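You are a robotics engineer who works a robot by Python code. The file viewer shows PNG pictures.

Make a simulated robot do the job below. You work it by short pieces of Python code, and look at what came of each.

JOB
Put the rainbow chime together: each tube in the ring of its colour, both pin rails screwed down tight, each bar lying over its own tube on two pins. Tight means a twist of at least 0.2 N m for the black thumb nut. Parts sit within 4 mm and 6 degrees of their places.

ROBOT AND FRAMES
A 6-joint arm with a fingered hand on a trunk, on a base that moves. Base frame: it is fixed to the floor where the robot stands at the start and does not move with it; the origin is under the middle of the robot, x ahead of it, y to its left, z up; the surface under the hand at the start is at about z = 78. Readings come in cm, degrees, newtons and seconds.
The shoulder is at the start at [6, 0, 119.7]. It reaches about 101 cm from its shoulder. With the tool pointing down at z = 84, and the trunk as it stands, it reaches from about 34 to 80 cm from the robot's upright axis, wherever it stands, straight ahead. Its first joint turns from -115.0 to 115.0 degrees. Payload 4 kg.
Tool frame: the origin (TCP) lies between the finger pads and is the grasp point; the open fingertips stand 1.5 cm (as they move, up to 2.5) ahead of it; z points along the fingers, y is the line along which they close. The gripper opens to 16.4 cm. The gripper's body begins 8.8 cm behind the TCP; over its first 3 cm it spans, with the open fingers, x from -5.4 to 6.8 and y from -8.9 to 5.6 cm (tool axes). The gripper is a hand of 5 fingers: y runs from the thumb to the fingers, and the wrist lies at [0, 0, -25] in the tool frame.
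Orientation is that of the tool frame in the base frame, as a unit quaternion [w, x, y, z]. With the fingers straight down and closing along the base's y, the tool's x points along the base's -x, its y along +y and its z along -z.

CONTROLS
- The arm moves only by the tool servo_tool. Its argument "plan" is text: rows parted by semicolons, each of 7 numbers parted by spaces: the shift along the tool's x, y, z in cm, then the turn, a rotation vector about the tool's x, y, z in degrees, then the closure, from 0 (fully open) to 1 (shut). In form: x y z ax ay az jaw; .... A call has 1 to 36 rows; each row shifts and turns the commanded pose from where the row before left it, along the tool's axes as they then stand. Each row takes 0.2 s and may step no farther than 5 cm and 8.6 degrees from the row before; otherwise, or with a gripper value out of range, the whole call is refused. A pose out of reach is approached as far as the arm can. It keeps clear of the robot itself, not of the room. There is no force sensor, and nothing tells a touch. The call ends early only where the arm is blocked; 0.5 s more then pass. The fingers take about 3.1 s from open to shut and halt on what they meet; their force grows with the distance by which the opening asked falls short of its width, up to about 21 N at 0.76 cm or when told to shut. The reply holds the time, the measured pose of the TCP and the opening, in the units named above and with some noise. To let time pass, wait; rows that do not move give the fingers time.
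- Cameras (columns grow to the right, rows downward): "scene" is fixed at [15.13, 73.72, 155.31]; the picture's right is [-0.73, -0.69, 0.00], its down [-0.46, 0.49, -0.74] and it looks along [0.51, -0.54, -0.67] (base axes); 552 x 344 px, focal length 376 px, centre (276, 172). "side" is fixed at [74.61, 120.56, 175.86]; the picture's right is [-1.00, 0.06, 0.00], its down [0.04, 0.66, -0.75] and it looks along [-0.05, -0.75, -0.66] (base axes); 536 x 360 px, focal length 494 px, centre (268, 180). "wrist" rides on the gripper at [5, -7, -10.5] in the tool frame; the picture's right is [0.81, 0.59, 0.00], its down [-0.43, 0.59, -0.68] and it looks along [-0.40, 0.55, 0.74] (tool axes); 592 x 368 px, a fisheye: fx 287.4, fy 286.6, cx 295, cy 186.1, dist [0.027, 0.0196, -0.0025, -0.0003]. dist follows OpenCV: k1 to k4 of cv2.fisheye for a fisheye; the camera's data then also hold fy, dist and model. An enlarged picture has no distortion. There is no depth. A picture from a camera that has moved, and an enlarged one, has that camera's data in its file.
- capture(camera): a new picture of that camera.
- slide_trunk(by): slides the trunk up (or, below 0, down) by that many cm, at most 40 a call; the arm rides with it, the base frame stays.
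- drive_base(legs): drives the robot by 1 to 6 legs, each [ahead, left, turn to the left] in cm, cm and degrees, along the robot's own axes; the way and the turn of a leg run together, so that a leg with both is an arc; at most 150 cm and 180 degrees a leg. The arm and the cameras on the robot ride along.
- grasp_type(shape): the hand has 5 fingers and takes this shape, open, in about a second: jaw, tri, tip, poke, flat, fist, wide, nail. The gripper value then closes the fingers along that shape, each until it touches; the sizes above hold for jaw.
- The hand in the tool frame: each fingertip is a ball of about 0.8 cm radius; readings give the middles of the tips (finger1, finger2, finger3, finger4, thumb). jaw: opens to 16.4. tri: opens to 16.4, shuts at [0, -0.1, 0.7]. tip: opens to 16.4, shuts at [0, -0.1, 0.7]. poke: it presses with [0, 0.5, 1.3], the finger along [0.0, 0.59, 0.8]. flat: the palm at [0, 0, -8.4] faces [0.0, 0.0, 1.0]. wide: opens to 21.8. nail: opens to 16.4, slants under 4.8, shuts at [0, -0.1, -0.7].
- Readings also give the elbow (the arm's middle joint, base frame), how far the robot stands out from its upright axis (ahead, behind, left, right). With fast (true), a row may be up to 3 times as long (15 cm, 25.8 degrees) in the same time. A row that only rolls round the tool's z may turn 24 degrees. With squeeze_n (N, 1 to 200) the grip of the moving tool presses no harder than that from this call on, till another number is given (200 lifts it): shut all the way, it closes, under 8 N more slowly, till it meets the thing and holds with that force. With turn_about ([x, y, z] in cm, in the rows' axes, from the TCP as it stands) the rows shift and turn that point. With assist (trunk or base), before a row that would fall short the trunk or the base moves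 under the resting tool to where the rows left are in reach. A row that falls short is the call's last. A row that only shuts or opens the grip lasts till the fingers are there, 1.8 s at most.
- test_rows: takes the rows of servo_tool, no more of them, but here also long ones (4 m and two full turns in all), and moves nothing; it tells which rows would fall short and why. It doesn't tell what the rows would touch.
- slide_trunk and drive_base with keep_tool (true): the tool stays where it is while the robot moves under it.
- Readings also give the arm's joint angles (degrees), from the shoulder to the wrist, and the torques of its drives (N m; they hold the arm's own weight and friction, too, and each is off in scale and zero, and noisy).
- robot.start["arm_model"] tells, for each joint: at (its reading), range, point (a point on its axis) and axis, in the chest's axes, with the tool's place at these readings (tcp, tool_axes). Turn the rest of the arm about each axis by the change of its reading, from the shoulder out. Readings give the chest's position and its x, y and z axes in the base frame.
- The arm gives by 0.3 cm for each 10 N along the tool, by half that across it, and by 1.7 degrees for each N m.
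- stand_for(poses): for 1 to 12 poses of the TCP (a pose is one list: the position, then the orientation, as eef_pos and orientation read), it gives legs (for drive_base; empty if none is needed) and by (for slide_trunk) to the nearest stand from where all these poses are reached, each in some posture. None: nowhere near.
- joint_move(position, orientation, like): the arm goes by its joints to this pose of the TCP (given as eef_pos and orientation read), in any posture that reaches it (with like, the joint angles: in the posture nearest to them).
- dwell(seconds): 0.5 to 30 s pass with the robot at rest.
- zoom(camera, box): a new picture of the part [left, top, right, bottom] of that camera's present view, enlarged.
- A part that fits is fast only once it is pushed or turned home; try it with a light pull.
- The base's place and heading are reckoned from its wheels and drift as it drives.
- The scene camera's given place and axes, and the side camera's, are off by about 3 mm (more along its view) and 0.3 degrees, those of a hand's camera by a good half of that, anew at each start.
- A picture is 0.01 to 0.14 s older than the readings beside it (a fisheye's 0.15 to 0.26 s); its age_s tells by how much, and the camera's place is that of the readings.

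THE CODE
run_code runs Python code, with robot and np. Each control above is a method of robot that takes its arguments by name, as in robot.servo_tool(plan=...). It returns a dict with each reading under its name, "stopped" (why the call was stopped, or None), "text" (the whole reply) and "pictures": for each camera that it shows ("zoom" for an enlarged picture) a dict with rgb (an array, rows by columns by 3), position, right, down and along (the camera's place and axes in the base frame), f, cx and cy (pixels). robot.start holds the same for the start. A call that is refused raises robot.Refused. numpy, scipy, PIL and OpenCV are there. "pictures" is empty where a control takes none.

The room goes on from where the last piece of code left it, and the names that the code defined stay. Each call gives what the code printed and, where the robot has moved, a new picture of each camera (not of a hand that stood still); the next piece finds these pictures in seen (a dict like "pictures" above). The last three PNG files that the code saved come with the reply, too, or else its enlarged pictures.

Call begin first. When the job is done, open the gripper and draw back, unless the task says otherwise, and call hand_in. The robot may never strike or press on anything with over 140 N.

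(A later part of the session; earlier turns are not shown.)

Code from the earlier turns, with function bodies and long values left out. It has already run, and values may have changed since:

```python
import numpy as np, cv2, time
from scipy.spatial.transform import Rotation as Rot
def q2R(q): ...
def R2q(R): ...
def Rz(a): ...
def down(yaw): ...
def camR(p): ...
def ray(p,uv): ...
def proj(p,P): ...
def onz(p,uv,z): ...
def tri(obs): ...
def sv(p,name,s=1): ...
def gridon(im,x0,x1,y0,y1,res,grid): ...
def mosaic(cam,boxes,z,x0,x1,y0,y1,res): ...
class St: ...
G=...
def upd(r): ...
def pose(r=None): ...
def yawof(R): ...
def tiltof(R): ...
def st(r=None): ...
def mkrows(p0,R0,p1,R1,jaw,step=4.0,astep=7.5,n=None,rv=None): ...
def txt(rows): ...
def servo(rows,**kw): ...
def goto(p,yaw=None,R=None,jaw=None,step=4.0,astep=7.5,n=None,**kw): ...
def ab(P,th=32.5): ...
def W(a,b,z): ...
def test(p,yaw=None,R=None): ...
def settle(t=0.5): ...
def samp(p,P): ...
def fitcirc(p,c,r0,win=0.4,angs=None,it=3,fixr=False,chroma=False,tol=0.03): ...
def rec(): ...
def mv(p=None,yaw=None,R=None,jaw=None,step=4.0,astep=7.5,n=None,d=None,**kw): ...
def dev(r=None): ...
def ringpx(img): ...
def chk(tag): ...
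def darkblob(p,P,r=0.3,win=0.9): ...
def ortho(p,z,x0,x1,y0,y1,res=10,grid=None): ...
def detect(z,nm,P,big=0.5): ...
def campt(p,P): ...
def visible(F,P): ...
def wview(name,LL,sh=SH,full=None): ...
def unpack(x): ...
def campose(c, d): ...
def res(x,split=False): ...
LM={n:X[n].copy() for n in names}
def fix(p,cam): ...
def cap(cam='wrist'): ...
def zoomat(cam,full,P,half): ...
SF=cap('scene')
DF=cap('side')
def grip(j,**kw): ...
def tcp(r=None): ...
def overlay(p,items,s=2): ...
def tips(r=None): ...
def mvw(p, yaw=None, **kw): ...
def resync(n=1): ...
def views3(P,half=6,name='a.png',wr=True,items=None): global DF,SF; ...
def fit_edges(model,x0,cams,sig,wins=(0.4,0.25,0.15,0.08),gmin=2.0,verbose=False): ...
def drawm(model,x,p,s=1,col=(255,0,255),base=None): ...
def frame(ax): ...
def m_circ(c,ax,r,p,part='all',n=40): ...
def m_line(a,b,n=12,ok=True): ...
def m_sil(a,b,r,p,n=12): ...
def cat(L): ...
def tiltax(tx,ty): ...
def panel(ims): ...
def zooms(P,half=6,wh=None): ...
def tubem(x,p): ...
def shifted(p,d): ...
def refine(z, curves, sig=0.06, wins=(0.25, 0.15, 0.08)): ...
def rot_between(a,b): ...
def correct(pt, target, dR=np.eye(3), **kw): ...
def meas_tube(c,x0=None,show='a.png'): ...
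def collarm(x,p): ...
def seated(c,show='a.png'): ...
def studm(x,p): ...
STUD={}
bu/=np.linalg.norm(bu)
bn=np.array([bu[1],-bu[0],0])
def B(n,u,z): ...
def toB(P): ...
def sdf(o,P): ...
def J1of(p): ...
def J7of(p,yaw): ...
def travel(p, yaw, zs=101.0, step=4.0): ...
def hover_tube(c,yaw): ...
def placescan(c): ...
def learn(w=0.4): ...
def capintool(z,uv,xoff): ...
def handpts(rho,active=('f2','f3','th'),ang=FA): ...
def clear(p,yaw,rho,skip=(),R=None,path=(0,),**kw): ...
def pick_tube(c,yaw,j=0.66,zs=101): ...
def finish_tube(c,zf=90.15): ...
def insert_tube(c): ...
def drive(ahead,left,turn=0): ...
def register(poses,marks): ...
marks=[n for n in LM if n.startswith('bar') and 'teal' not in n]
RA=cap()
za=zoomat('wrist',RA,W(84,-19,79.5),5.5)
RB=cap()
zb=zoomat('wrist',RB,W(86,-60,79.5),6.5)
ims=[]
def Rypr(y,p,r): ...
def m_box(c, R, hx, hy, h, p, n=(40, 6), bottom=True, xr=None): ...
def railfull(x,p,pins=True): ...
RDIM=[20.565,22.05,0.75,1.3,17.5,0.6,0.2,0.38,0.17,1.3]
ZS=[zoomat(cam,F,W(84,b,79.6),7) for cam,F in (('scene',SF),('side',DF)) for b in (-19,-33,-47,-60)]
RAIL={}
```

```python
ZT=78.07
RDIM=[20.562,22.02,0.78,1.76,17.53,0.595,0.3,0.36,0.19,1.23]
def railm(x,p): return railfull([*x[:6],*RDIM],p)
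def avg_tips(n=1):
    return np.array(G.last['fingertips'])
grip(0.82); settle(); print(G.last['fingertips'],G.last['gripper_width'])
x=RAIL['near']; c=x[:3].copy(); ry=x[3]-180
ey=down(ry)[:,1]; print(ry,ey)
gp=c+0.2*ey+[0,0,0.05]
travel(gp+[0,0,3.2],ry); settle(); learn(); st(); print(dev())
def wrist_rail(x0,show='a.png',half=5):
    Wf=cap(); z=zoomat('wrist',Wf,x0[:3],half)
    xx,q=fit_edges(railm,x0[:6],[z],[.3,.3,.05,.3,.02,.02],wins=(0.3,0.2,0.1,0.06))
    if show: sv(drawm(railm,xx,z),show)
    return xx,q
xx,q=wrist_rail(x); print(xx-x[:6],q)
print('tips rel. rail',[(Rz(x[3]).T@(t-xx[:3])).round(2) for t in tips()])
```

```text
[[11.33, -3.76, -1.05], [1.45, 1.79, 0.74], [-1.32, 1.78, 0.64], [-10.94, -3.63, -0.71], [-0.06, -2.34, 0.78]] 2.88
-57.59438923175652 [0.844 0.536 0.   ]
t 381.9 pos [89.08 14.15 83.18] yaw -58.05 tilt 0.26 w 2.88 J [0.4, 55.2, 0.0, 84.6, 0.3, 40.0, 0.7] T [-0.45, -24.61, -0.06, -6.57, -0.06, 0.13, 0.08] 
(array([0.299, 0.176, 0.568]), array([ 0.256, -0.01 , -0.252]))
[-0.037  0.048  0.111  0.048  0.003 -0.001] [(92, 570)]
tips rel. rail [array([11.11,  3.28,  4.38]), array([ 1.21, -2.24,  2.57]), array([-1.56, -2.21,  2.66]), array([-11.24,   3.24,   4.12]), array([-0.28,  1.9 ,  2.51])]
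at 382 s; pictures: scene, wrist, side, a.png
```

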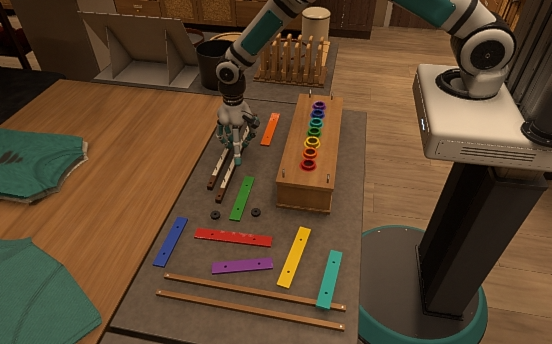

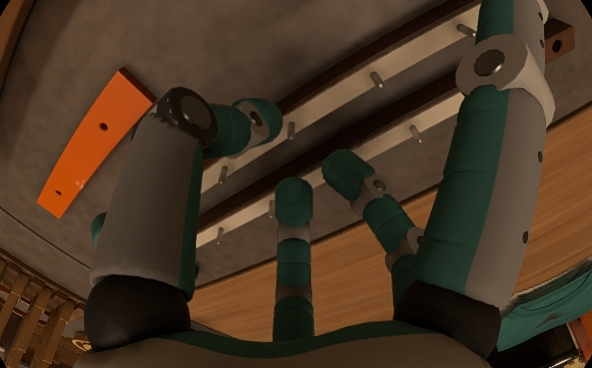

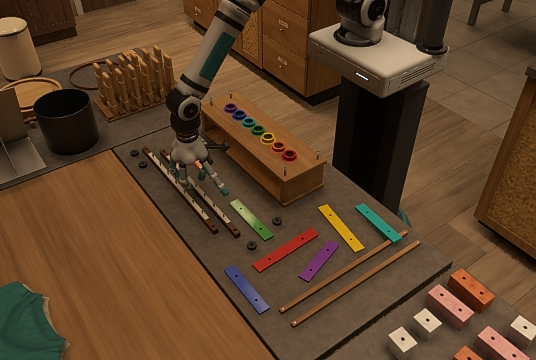

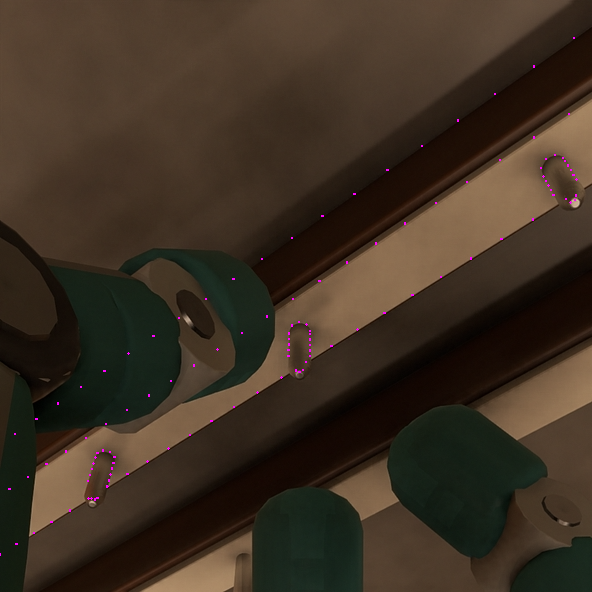

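```python
Rr=Rz(x[3])
mv(d=Rr@np.array([0.18,0.27,0]),R=Rz(0.35)@G.cR); mv(d=(0,0,-1.6),step=0.8); settle()
print('tips rel. rail',[(Rr.T@(t-x[:3])).round(2) for t in tips()[[1,2,4]]])
mv(d=(0,0,-1.65),step=0.6); settle(); st(); print(dev())
print('tips rel. rail',[(Rr.T@(t-x[:3])).round(2) for t in tips()[[1,2,4]]])
views3(x[:3],5,'a.png')
grip(1.0,squeeze_n=15); settle(1); st(); print(G.last['fingertips'])
views3(x[:3],5,'b.png')
```

```text
tips rel. rail [array([ 1.46, -1.89,  1.08]), array([-1.31, -1.89,  1.17]), array([-0.07,  2.23,  1.02])]
t 385.4 pos [88.85 14.06 80.02] yaw -57.39 tilt 0.36 w 2.9 J [0.2, 58.4, 0.0, 83.9, 0.3, 37.3, 0.4] T [0.16, -23.22, -0.12, -5.83, -0.07, -0.11, 0.07] 
(array([0.393, 0.079, 0.658]), array([ 0.246, -0.266,  0.066]))
tips rel. rail [array([ 1.16, -2.01, -0.4 ]), array([-1.4 , -2.  , -0.34]), array([-0.2 ,  2.14, -0.55])]
t 388.7 pos [88.58 14.13 79.99] yaw -57.49 tilt 0.16 w 1.47 J [0.2, 58.5, 0.0, 83.9, 0.3, 37.5, 0.5] T [-0.34, -25.07, -0.1, -6.62, -0.06, 0.12, 0.08] 
[[9.51, -3.2, 0.22], [0.84, 1.17, 0.62], [-0.83, 1.06, 0.65], [-9.48, -3.08, 0.32], [0.01, -1.46, 0.57]]
at 389 s; pictures: scene, wrist, side, a.png, b.png
```

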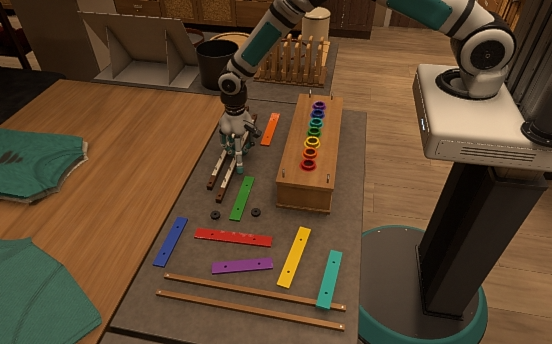

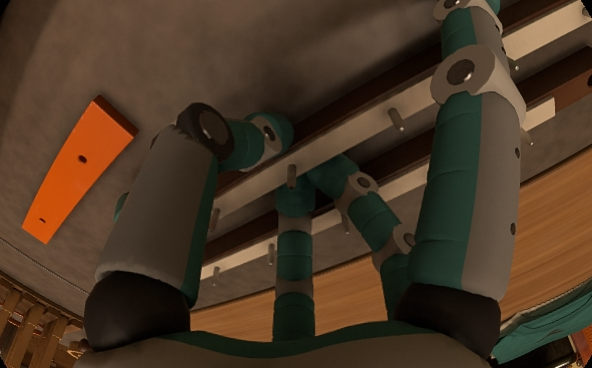

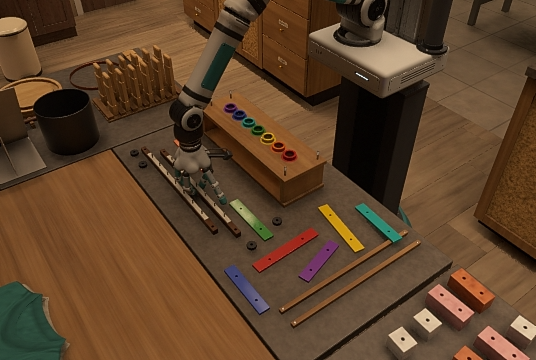

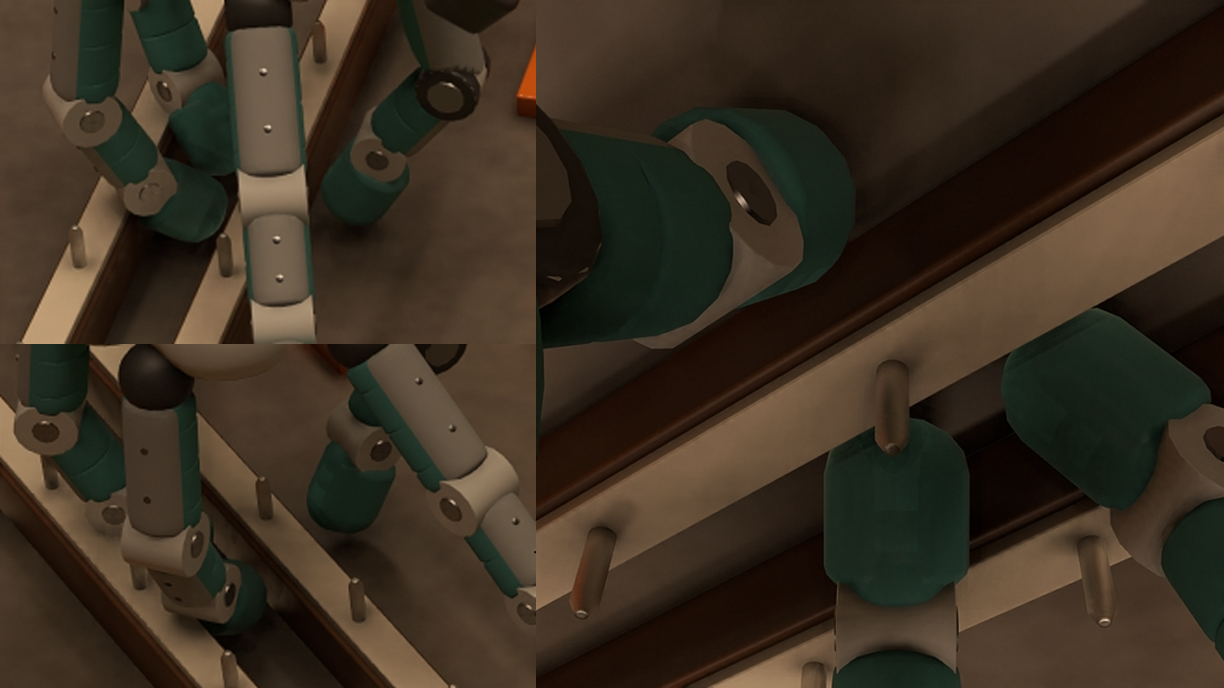

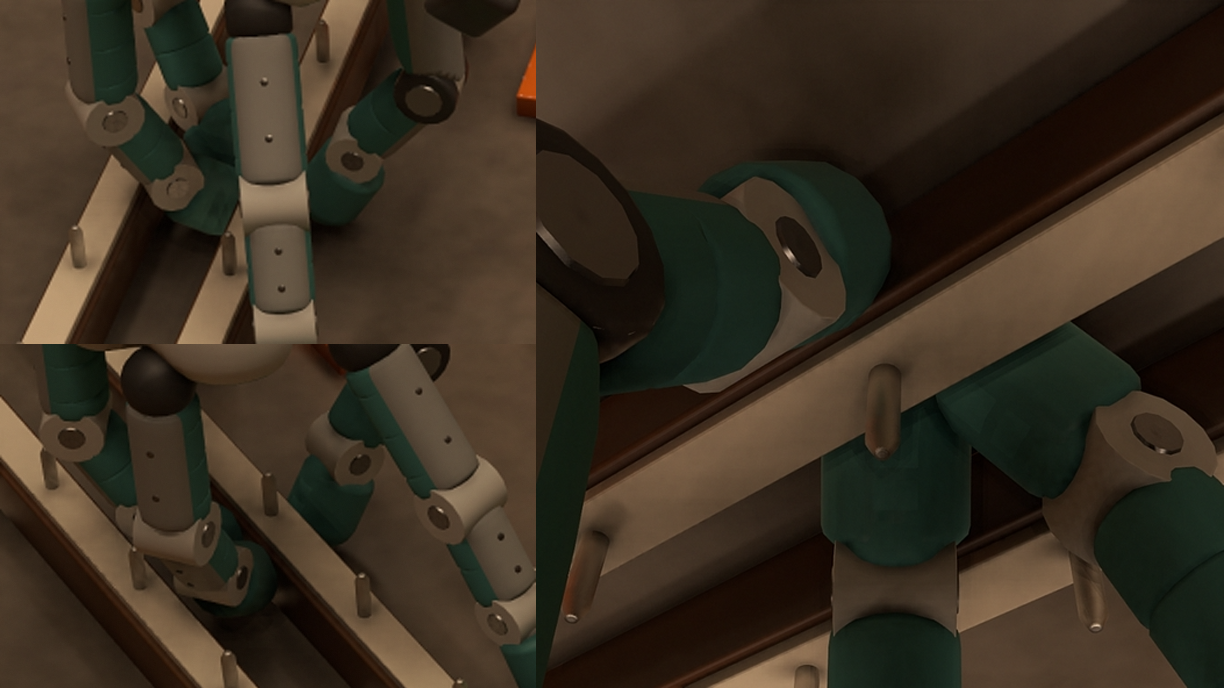

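```python
def rail_zooms(x,ks=(-18.5,18.5),half=5):
    R=Rypr(*x[3:6]); return [zoomat(cam,F,x[:3]+k*R[:,0],half) for cam,F in (('scene',SF),('side',DF)) for k in ks]
def quad(ims,name,s=1.0):
    ims=[i[:344,:536] for i in ims]; sv(np.vstack([np.hstack(ims[:2]),np.hstack(ims[2:4])]),name,s)
def meas_rail(x0,show='a.png',big=True,sig=(.4,.4,.4,1.5,1.5,3)):
    Z=rail_zooms(x0)
    x,q=fit_edges(railm,x0[:6],Z,sig,wins=(0.5,0.35,0.25,0.15,0.1,0.06) if big else (0.25,0.15,0.1,0.06))
    if show: quad([drawm(railm,x,z) for z in Z],show,1.2)
    return x,[a for a,b in q]
def rail_from_hand():
    p,R=tcp(); c=p+R@G.rel_c; M=R@G.rel_R
    return np.array([*c,*Rot.from_matrix(M).as_euler('ZYX',degrees=True)])
def set_rel(x):
    p,R=tcp(); G.rel_c=R.T@(x[:3]-p); G.rel_R=R.T@Rypr(*x[3:6])
x1,q=meas_rail(RAIL['near'],None); print(x1,q); set_rel(x1)
mv(d=(0,0,1.5),step=0.5); settle(1); st()
x0=rail_from_hand(); x1,q=meas_rail(x0); print(x0,x1,q)
```

```text
[ 88.595  14.338  79.977 122.566  -0.259  -1.527] [87, 126, 108, 137]
t 390.6 pos [88.59 14.25 81.48] yaw -57.49 tilt 0.16 w 1.46 J [0.1, 56.7, 0.0, 84.8, 0.3, 38.4, 0.6] T [-0.4, -24.99, -0.11, -6.78, -0.06, 0.13, 0.07] 
[ 88.605  14.458  81.467 122.566  -0.259  -1.527] [ 88.5    14.335  81.414 122.438  -0.152  -1.948] [96, 124, 112, 138]
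at 391 s; pictures: scene, wrist, side, a.png
```

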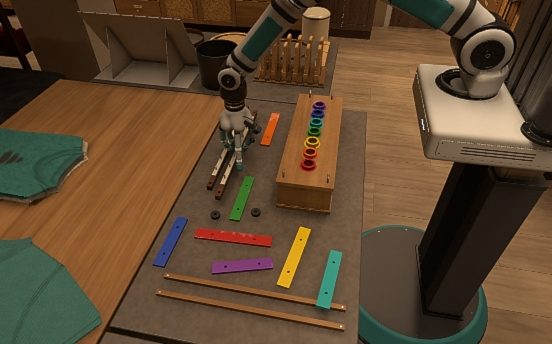

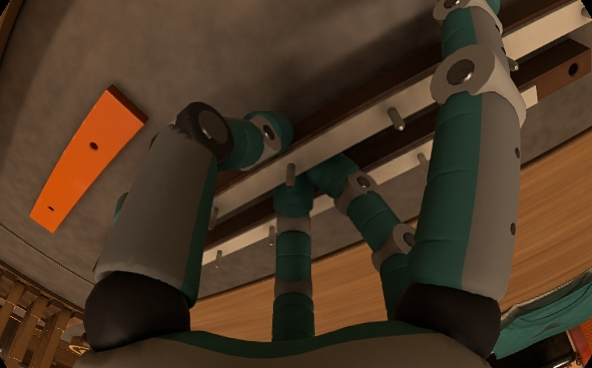

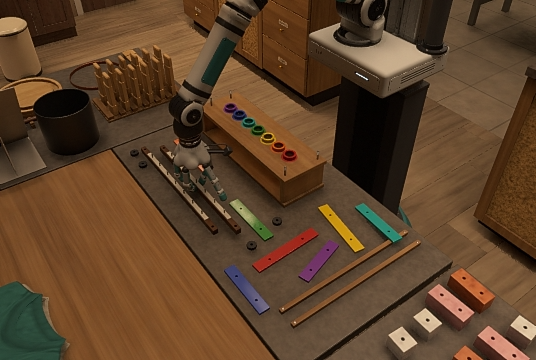

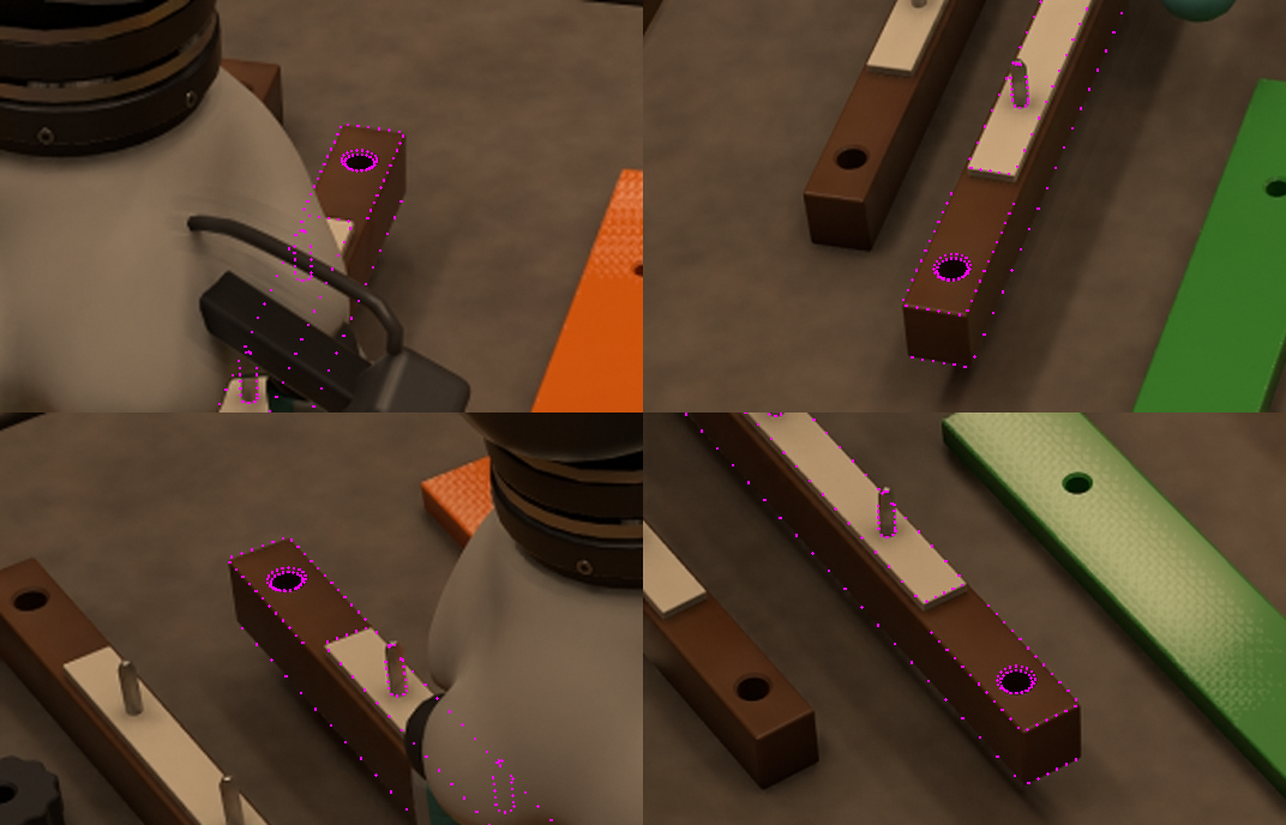

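```python
set_rel(x1)
def rail_target(side,h):
    A,Bq=STUD['R'+side],STUD['P'+side]; d=A-Bq
    return np.array([*((A+Bq)/2+[0,0,1.78+h]),np.degrees(np.arctan2(d[1],d[0])),0,0])
def rail_to(x,xt,gain=1.0,roll=True,**kw):
    xt=np.array(xt,float).copy()
    if not roll: xt[5]=x[5]
    xt[:2]=x[:2]+gain*(xt[:2]-x[:2]); xt[3:]=x[3:]+gain*(xt[3:]-x[3:])
    return correct(x[:3],xt[:3],Rypr(*xt[3:6])@Rypr(*x[3:6]).T,**kw)
def rail_err(x,side):
    R=Rypr(*x[3:6]); o=[]
    for s,k in ((1,'R'),(-1,'P')):
        hb=x[:3]+R@np.array([s*RDIM[0],0,-1.78]); e=hb-STUD[k+side]; o.append(np.array([e@bn,e@bu,e[2]]))
    return np.array(o)
mv(d=(0,0,4),step=1.5); mv(d=(0,0,12),step=3)
x0=rail_from_hand(); xt=rail_target('N',7); rail_to(x0,xt,step=2.5); settle(); learn()
x0=rail_from_hand(); rail_to(x0,rail_target('N',4.5),step=1.2); settle(1); st()
x0=rail_from_hand(); x1,q=meas_rail(x0); print(x0,x1,q); print(rail_err(x1,'N'))
```

```text
t 398.3 pos [65.99 -2.59 94.74] yaw -54.00 tilt 1.70 w 1.56 J [2.7, 10.4, 0.0, 141.5, -0.6, 29.7, -4.8] T [-0.44, -11.17, -0.14, -5.4, -0.05, 0.18, 0.1] 
[ 65.968  -2.602  94.681 125.927   0.23   -0.215] [ 65.948  -2.611  94.798 126.284  -0.329   1.314] [41, 118, 139, 147]
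[[-0.246  0.023  4.657]
 [-0.034  0.046  4.421]]
at 398 s; pictures: scene, wrist, side, a.png
```

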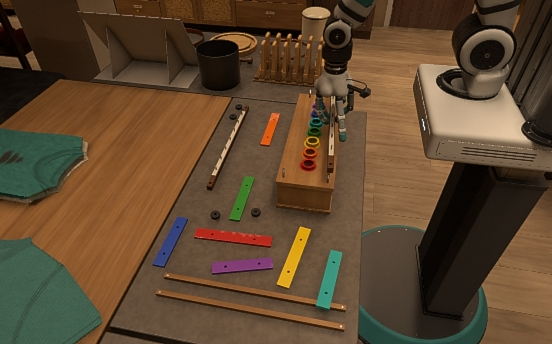

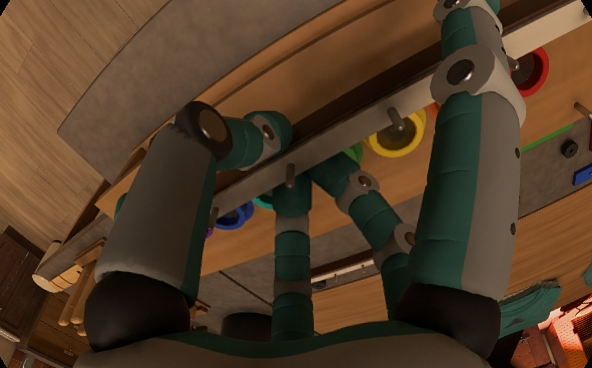

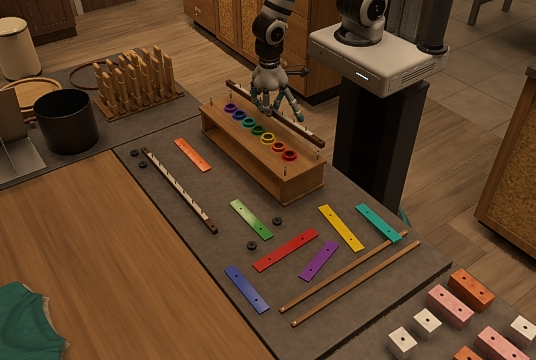

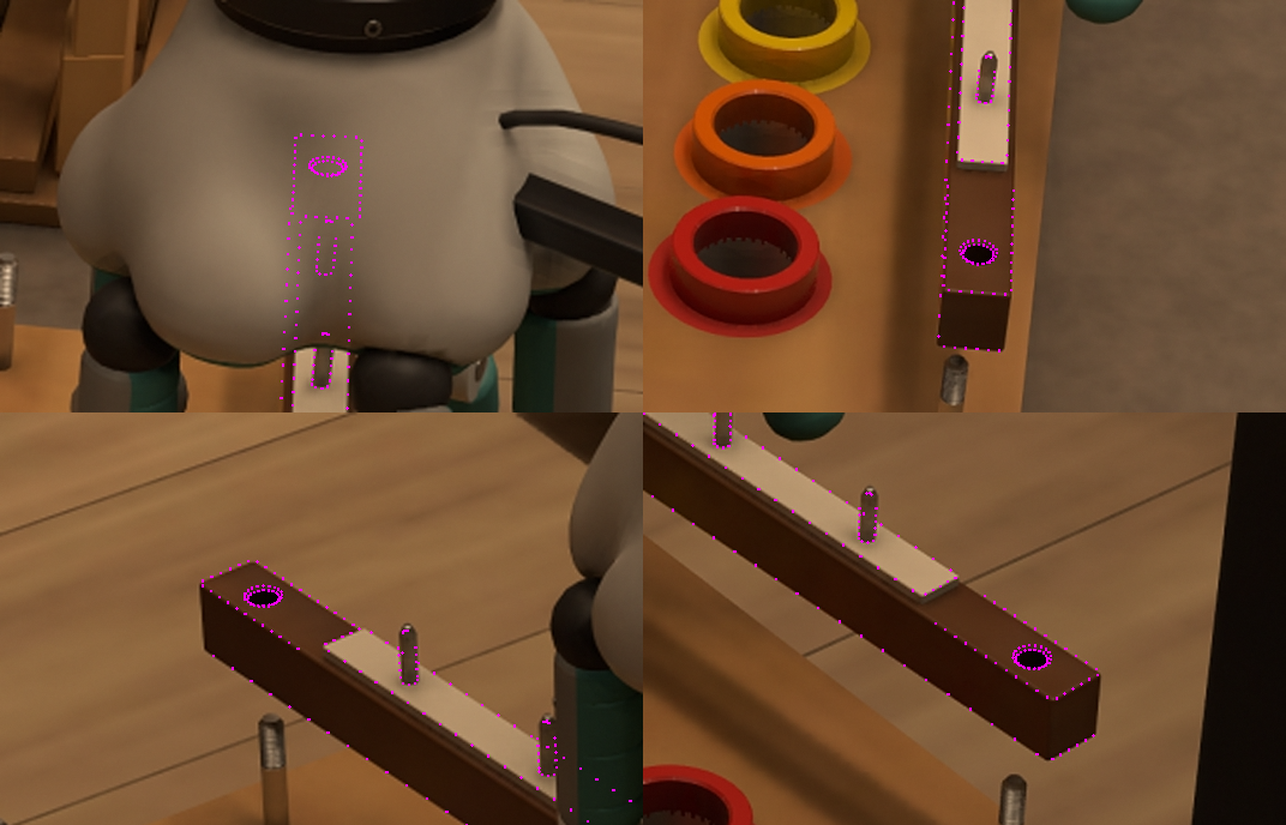

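```python
def meas_rail(x0,show='a.png',big=True,sig=(.4,.4,.4,1.5,1.5,2)):
    Z=rail_zooms(x0); Z2=rail_zooms(x0,(-7,7),6)
    x,q=fit_edges(railm,x0[:6],Z+Z2,sig,wins=(0.4,0.25,0.15,0.1,0.06) if big else (0.25,0.15,0.1,0.06))
    if show: quad([drawm(railm,x,z) for z in Z],show,1.2)
    return x,[a for a,b in q]
def torq(n=4):
    T=[]
    for i in range(n): T.append(upd(robot.dwell(seconds=0.5))['joint torques'])
    return np.mean(T,0)
set_rel(x1)
for k in range(4):
    xt=rail_target('N',3.4); xt[5]=0.5*x1[5]
    rail_to(x1,xt,gain=0.8,n=3); settle()
    x1,q=meas_rail(rail_from_hand()); set_rel(x1); e=rail_err(x1,'N'); print(x1[3:],q,'\n',e)
    if abs(e[:,:2]).max()<0.1 and abs(e[0,2]-e[1,2])<0.2: break
T0=torq(); print(T0)
```

```text
[126.202   0.05    1.677] [33, 123, 140, 150, 128, 155, 201, 164] 
 [[-0.052  0.076  3.421]
 [ 0.101  0.095  3.457]]
[126.215   0.026   1.378] [33, 118, 136, 154, 128, 149, 196, 161] 
 [[-0.103 -0.016  3.354]
 [ 0.06   0.004  3.373]]
[125.632  -0.24   -0.295] [32, 114, 139, 156, 118, 136, 203, 169] 
 [[ 0.167 -0.048  3.481]
 [-0.089 -0.048  3.309]]
[125.678  -0.259  -0.237] [28, 113, 142, 152, 116, 133, 205, 173] 
 [[ 0.131  0.028  3.519]
 [-0.092  0.028  3.333]]
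[ -0.38  -11.185  -0.113  -5.14   -0.078   0.143   0.08 ]
at 406 s; pictures: scene, wrist, side, a.png
```

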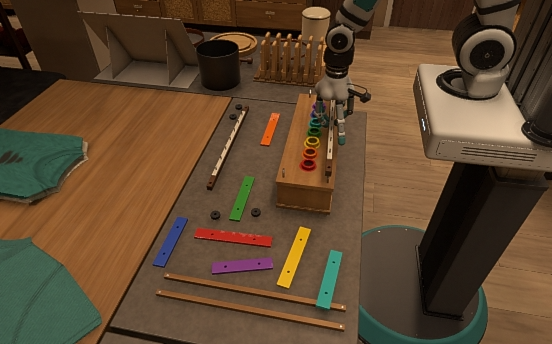

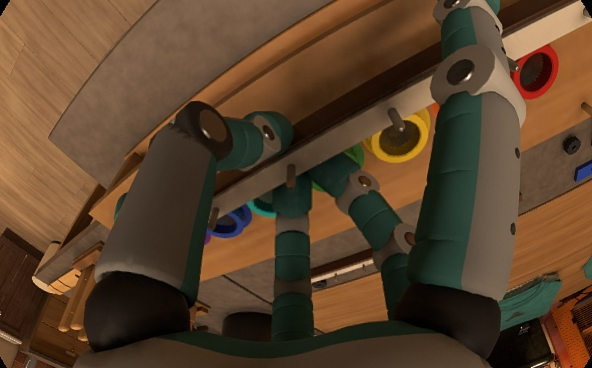

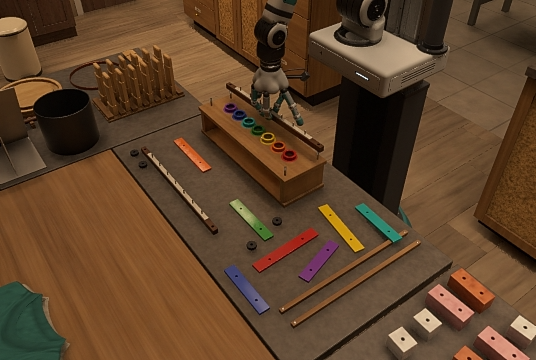

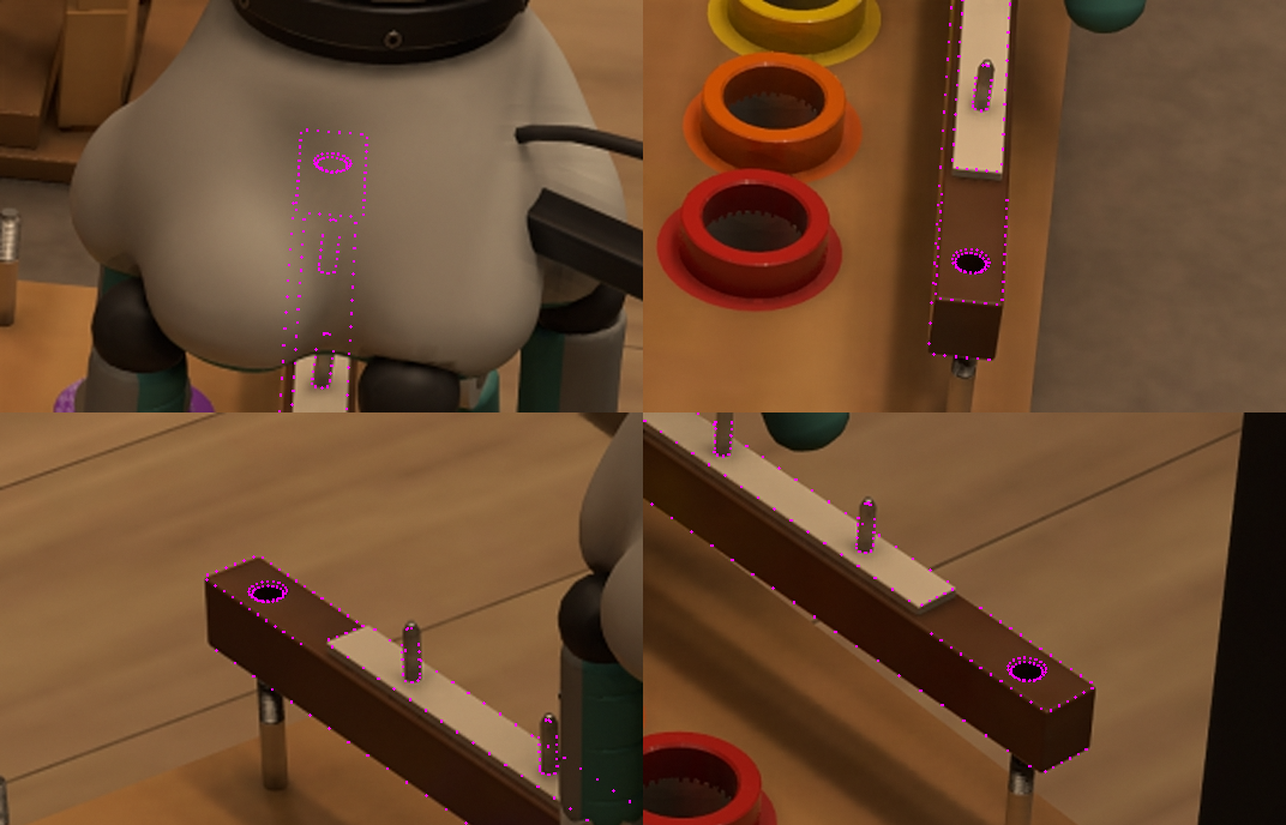

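```python
mv(d=(0,0,-0.85),n=4); settle()
x1,q=meas_rail(rail_from_hand()); set_rel(x1); e=rail_err(x1,'N'); print(x1[3:],q,'\n',e); print(torq(2)-T0,dev())
```

```text
[124.863   0.07    2.471] [25, 126, 144, 157, 114, 156, 202, 168] 
 [[ 0.446  0.002  2.972]
 [-0.361 -0.02   3.023]]
[ 0.34   2.1   -0.033  1.355 -0.117 -0.113 -0.015] (array([0.041, 0.178, 1.032]), array([ 0.199, -0.2  ,  0.146]))
at 408 s; pictures: scene, wrist, side, a.png
```

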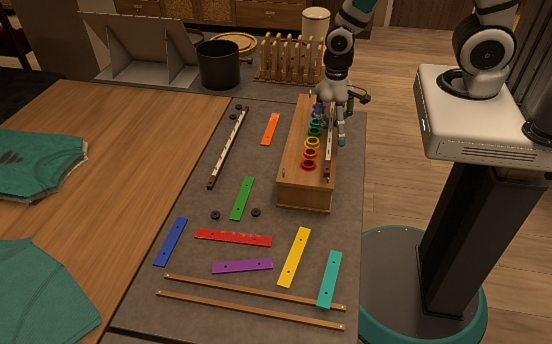

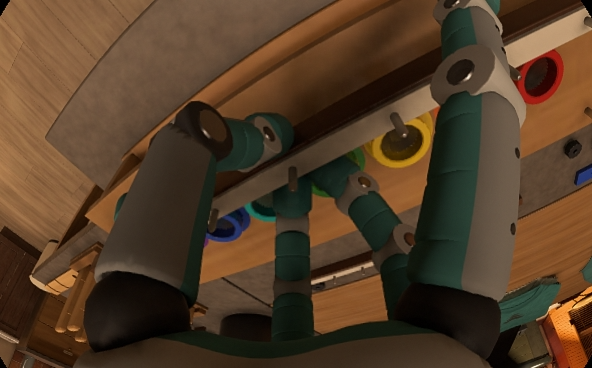

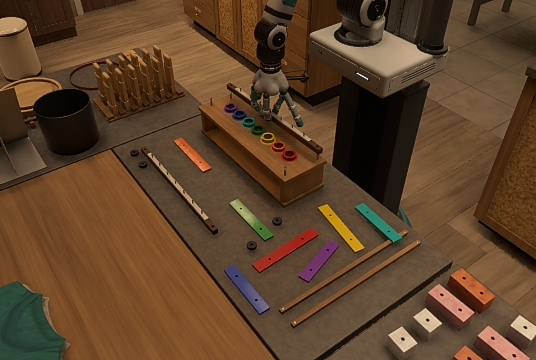

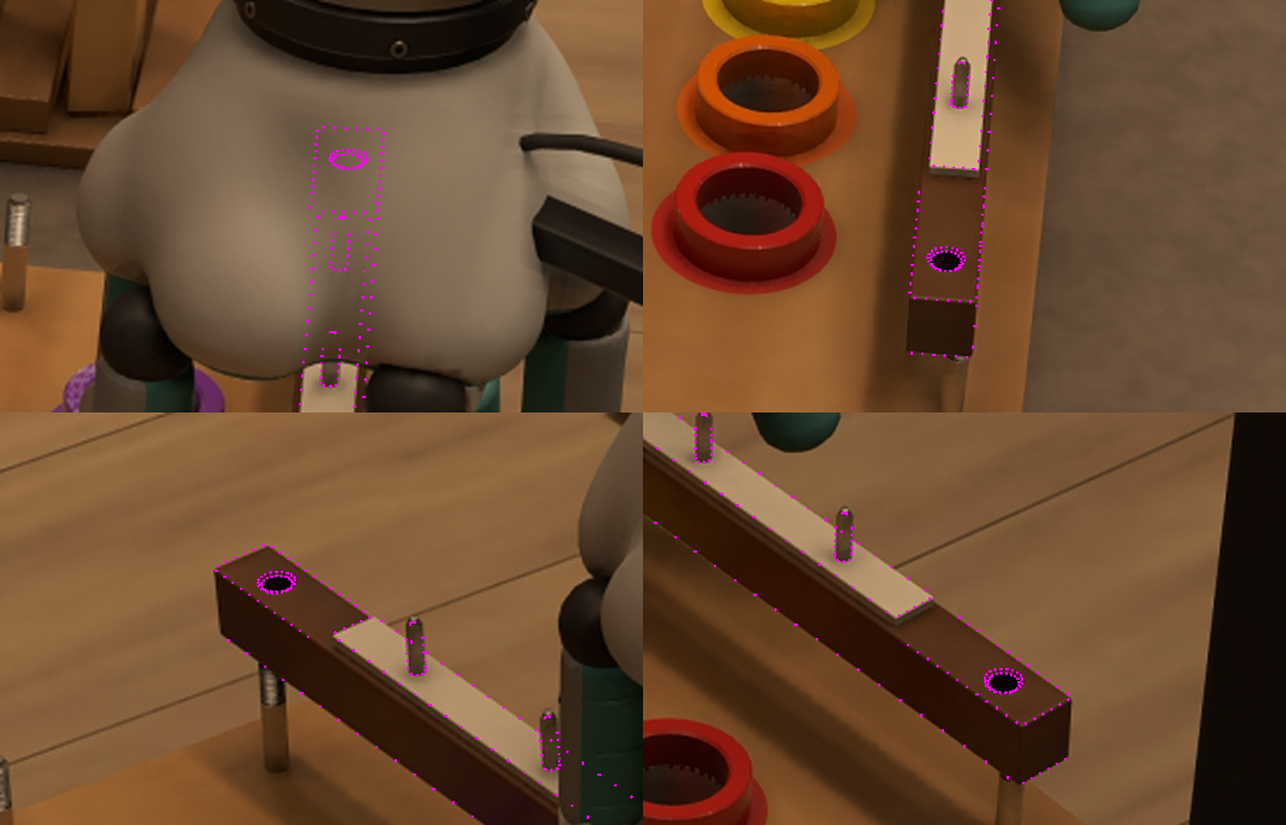

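```python
mv(d=(0,0,0.95),n=3); settle()
def wrist_rel():
    # rail pose in the camera only, to watch the grip
    Wf=cap(); x0=x1.copy(); z=zoomat('wrist',Wf,x0[:3]+2*Rypr(*x0[3:6])[:,0],6)
    xx,q=fit_edges(railm,x0,[z],[.3,.3,.3,1,1,2],wins=(0.3,0.2,0.1,0.06))
    Rc=camR(Wf); M=Rc.T@Rypr(*xx[3:6]); return Rc.T@(xx[:3]-Wf['position']),M
x1,q=meas_rail(rail_from_hand()); set_rel(x1); e=rail_err(x1,'N'); print(x1[3:],'\n',e, G.last['fingertips'][1:3])
c0,M0=wrist_rel()
for k in range(5):
    if k<2: settle(1)
    else: mv(d=(0,0,0.1 if k%2==0 else -0.1)); settle()
    x1,q=meas_rail(x1,None,big=False); c,M=wrist_rel(); print(k,x1[3:],rail_err(x1,'N').ravel(),'| grip',c-c0,np.degrees(Rot.from_matrix(M0.T@M).as_rotvec()))
```

```text
[125.474   0.194   1.94 ] 
 [[ 0.21  -0.008  3.494]
 [-0.159 -0.014  3.634]] [[0.91, 1.16, 0.67], [-0.9, 1.18, 0.63]]
0 [125.476   0.195   1.645] [ 0.215 -0.007  3.487 -0.153 -0.012  3.627] | grip [-0.008 -0.013  0.001] [-0.307  0.072 -0.006]
1 [125.636   0.186   1.662] [ 0.151 -0.011  3.488 -0.102 -0.012  3.622] | grip [-0.005 -0.015 -0.007] [-0.485  0.057  0.179]
2 [125.623   0.193   1.593] [ 0.159 -0.01   3.479 -0.103 -0.011  3.617] | grip [-0.006 -0.017 -0.005] [-0.454  0.068  0.17 ]
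3 [125.632   0.18    1.643] [ 0.153 -0.007  3.489 -0.102 -0.008  3.618] | grip [-0.006 -0.014 -0.008] [-0.451  0.059  0.18 ]
4 [125.62   0.19   1.63] [ 0.159 -0.008  3.481 -0.106 -0.01   3.617] | grip [-0.006 -0.016 -0.007] [-0.432  0.058  0.17 ]
at 415 s; pictures: scene, wrist, side, a.png
```

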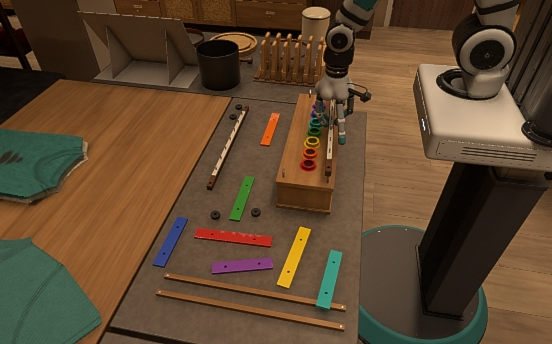

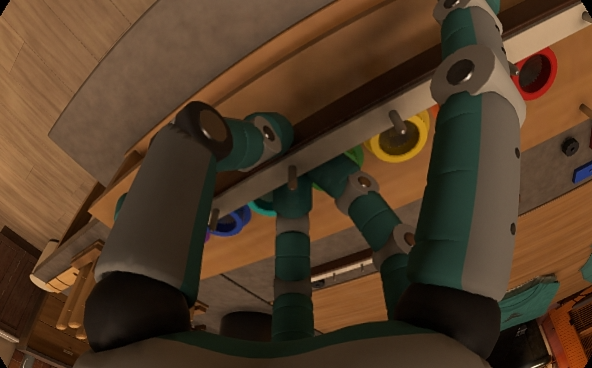

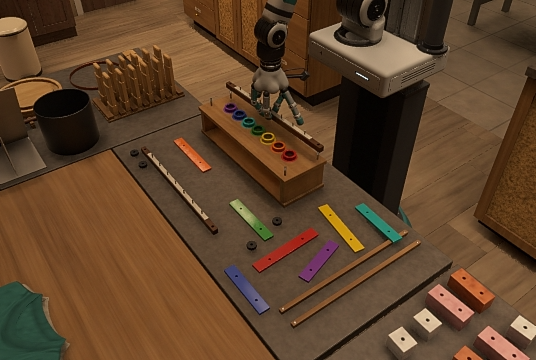

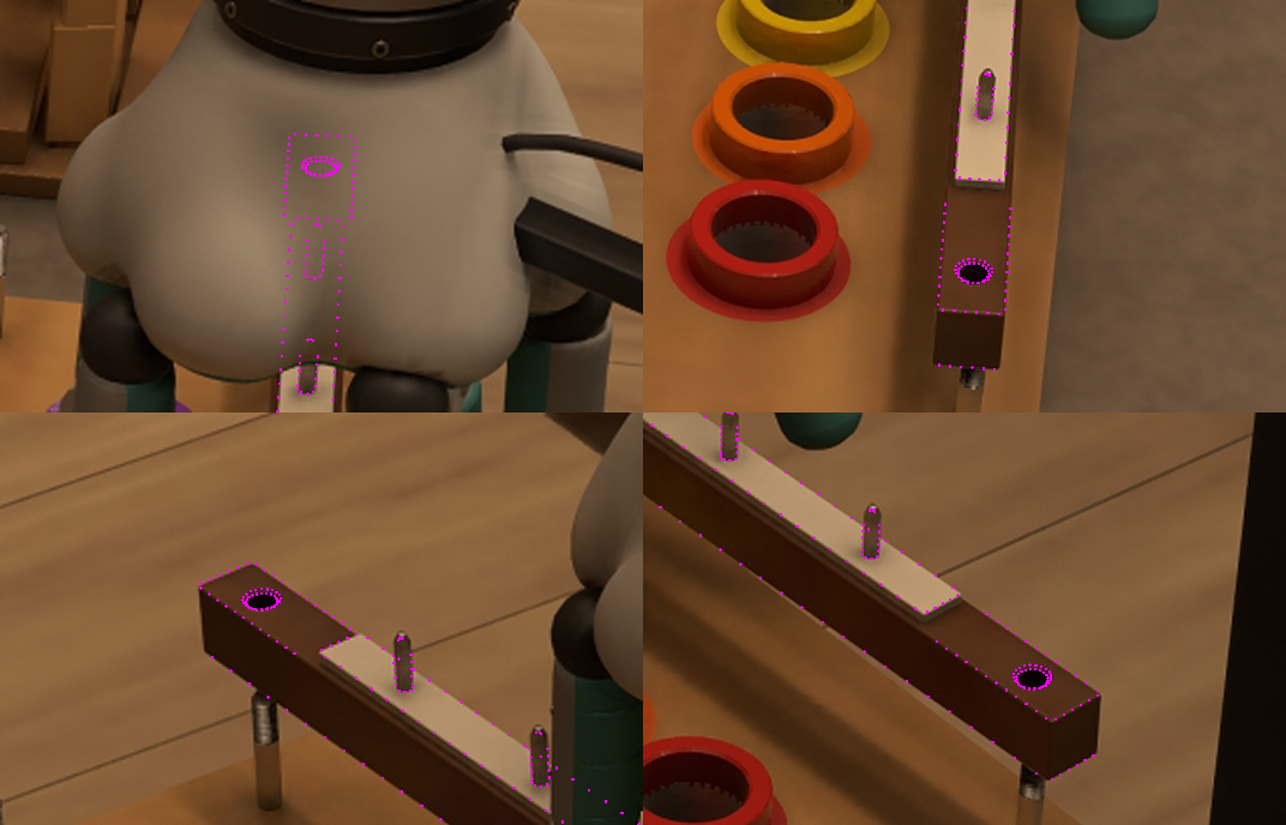

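```python
def rail_servo(side,h,n=6,tol=0.07,gain=0.7,dp=0.0):
    global x1
    for k in range(n):
        xt=rail_target(side,h); xt[5]=x1[5]*0.7; xt[4]=dp
        rail_to(x1,xt,gain=gain,n=2); settle()
        x1,q=meas_rail(rail_from_hand(),None); set_rel(x1); e=rail_err(x1,side); print(k,x1[3:],e.ravel(),G.last['joint torques'][1])
        if abs(e[:,:2]).max()<tol: return True
    return False
print(rail_servo('N',3.25))
```

```text
0 [125.637   0.194   1.626] [ 0.121  0.015  3.12  -0.131  0.014  3.26 ] -11.64
1 [125.824   0.191   1.519] [-0.042 -0.04   3.233 -0.16  -0.035  3.37 ] -10.78
2 [127.268  -0.341   3.599] [-0.611  0.307  3.562  0.306  0.375  3.318] -11.22
3 [126.86   -0.333  -1.718] [-0.218 -0.182  3.258  0.406 -0.135  3.018] -11.03
4 [126.093  -0.542  -1.091] [-0.043 -0.051  3.444  0.032 -0.035  3.054] -11.41
True
at 421 s; pictures: scene, wrist, side, 1162_zoom.png, 1163_zoom.png, 1164_zoom.png
```

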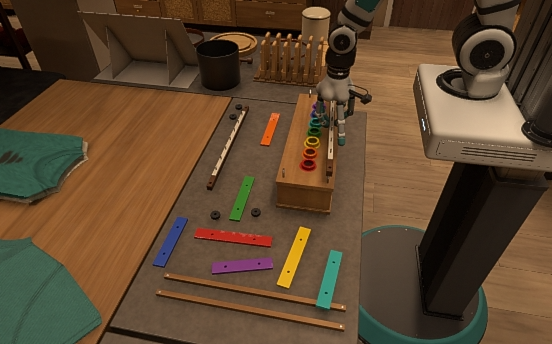

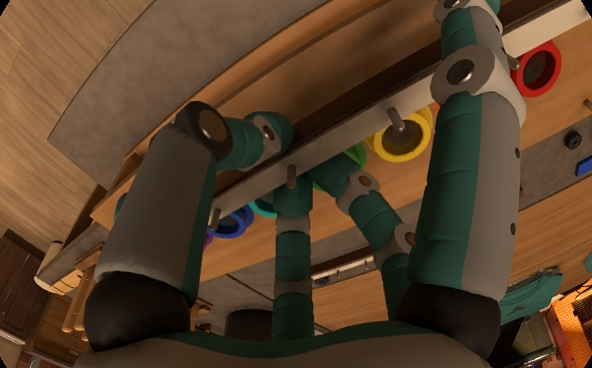

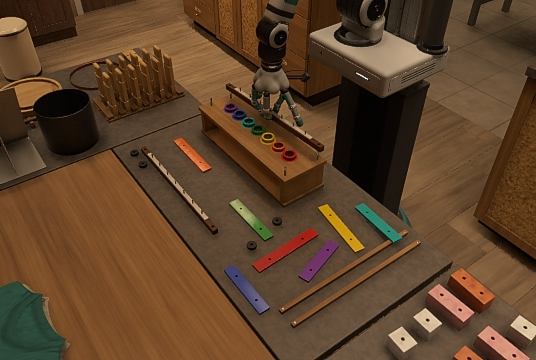

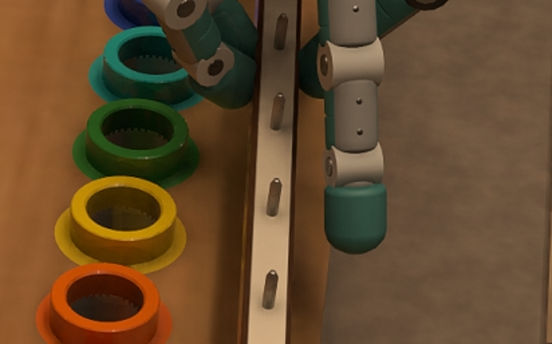

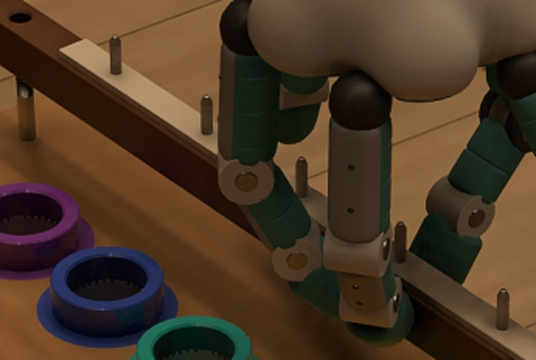

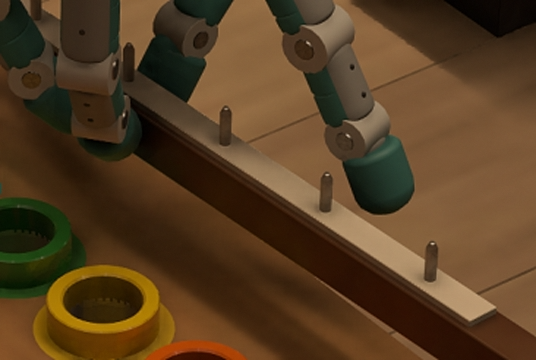

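```python
def rail_step(side,dz,show=None,g=0.0):
    global x1
    e=rail_err(x1,side); m=e[:,:2].mean(0)
    mv(d=-g*(m[0]*bn+m[1]*bu)+[0,0,dz],n=2); settle()
    x1,q=meas_rail(rail_from_hand(),show); set_rel(x1); e=rail_err(x1,side); print(x1[3:],e.ravel(),'T',(np.array(G.last['joint torques'])-T0).round(2)[[1,3,5]],q[1:4])
    return e
for k in range(4):
    e=rail_step('N',-0.25,'a.png')
    if abs(e[:,:2]).max()>0.17 or G.last['joint torques'][1]-T0[1]>1.0: break
```

```text
[125.781   0.005  -1.254] [ 0.078 -0.147  2.961 -0.071 -0.144  2.964] T [ 0.12  0.24 -0.01] [131, 145, 150]
[125.855   0.2    -0.711] [ 0.102 -0.097  2.667  0.006 -0.091  2.81 ] T [-0.23  0.42 -0.04] [120, 140, 151]
[125.7     0.207   0.595] [ 0.061 -0.113  2.335 -0.146 -0.112  2.483] T [-0.33 -0.04 -0.12] [117, 138, 159]
[125.835  -0.022   0.669] [ 0.06  -0.099  2.279 -0.05  -0.094  2.264] T [-0.39  0.23 -0.05] [122, 139, 150]
at 427 s; pictures: scene, wrist, side, a.png
```

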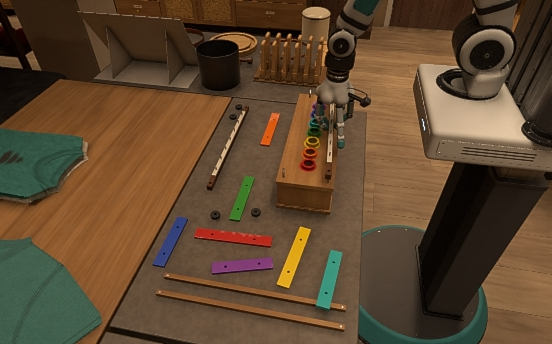

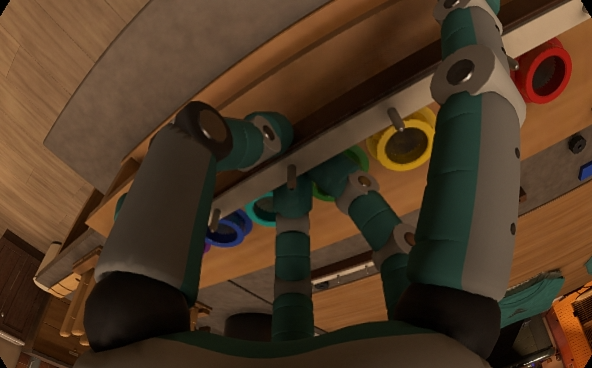

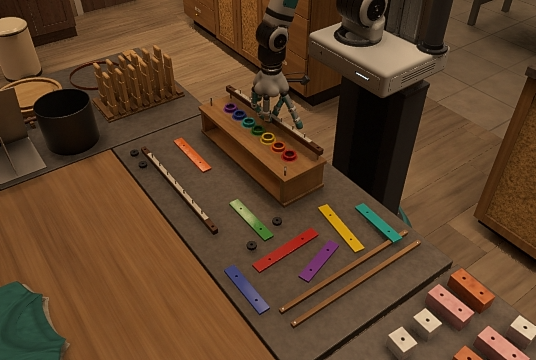

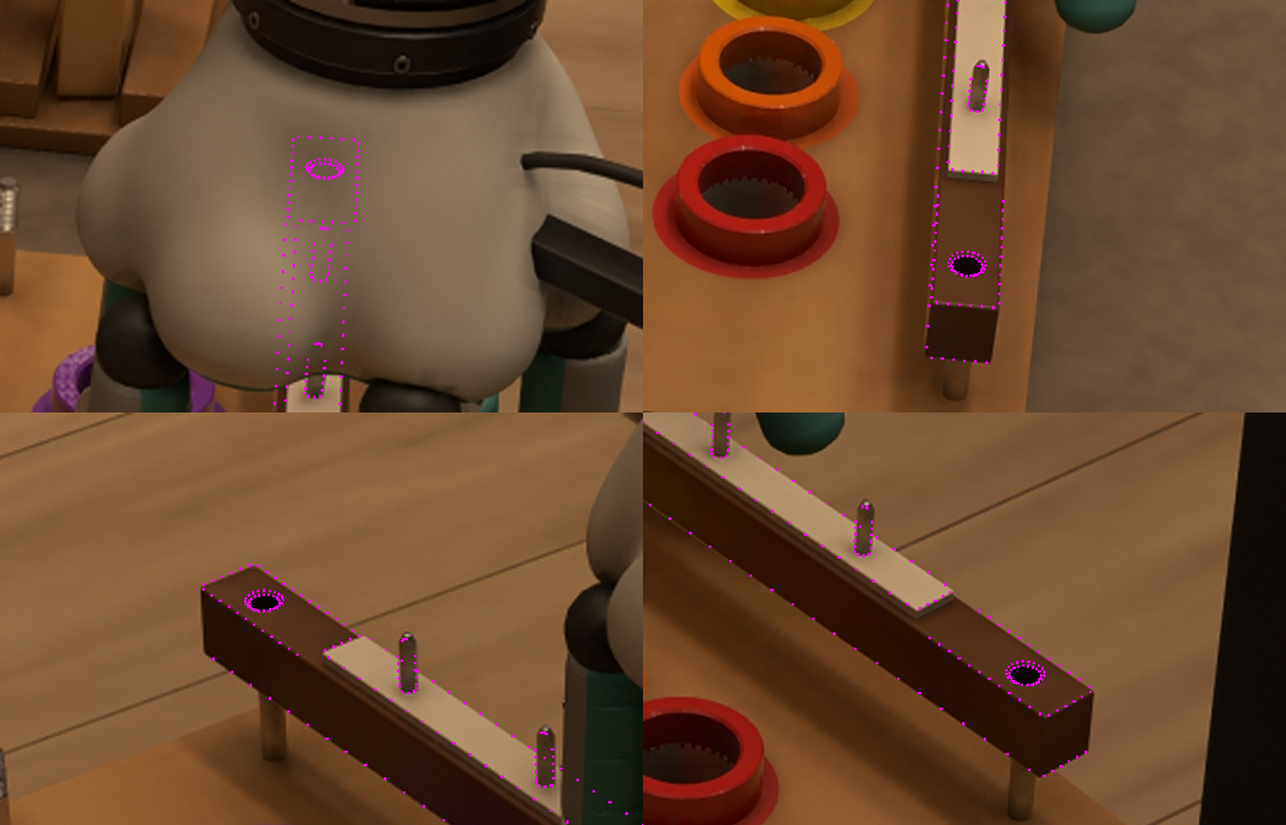

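```python
for k in range(4):
    e=rail_step('N',-0.48,None,g=0.7)
    if G.last['joint torques'][1]-T0[1]>1.2: print('load'); break
if e[:,2].max()<0.7:
    grip(0.83); settle(); mv(d=(0,0,6),step=1.2); settle(); mvw(W(62,-38,104),yaw=-57); settle(); learn()
    x1,q=meas_rail(rail_target('N',0.0)); print(x1,rail_err(x1,'N'),q); RAIL['N']=x1
```

```text
[125.76   -0.062   0.519] [ 0.048  0.022  1.849 -0.116  0.025  1.804] T [-0.53  0.42 -0.06] [117, 143, 146]
[125.78   -0.303   0.656] [ 0.025 -0.09   1.492 -0.125 -0.085  1.275] T [-0.7   0.5  -0.04] [117, 135, 149]
[125.958  -0.369  -1.124] [0.092 0.037 0.897 0.07  0.047 0.632] T [-0.45  0.14 -0.01] [107, 137, 149]
[125.992  -0.531  -0.76 ] [ 0.093 -0.031  0.527  0.096 -0.018  0.146] T [-1.09  0.54 -0.15] [108, 130, 146]
[ 66.066  -2.579  90.242 125.832   0.005   0.576] [[ 0.056 -0.016 -0.02 ]
 [-0.056 -0.011 -0.016]] [130, 92, 145, 154, 160, 132, 229, 192]
at 438 s; pictures: scene, wrist, side, a.png
```

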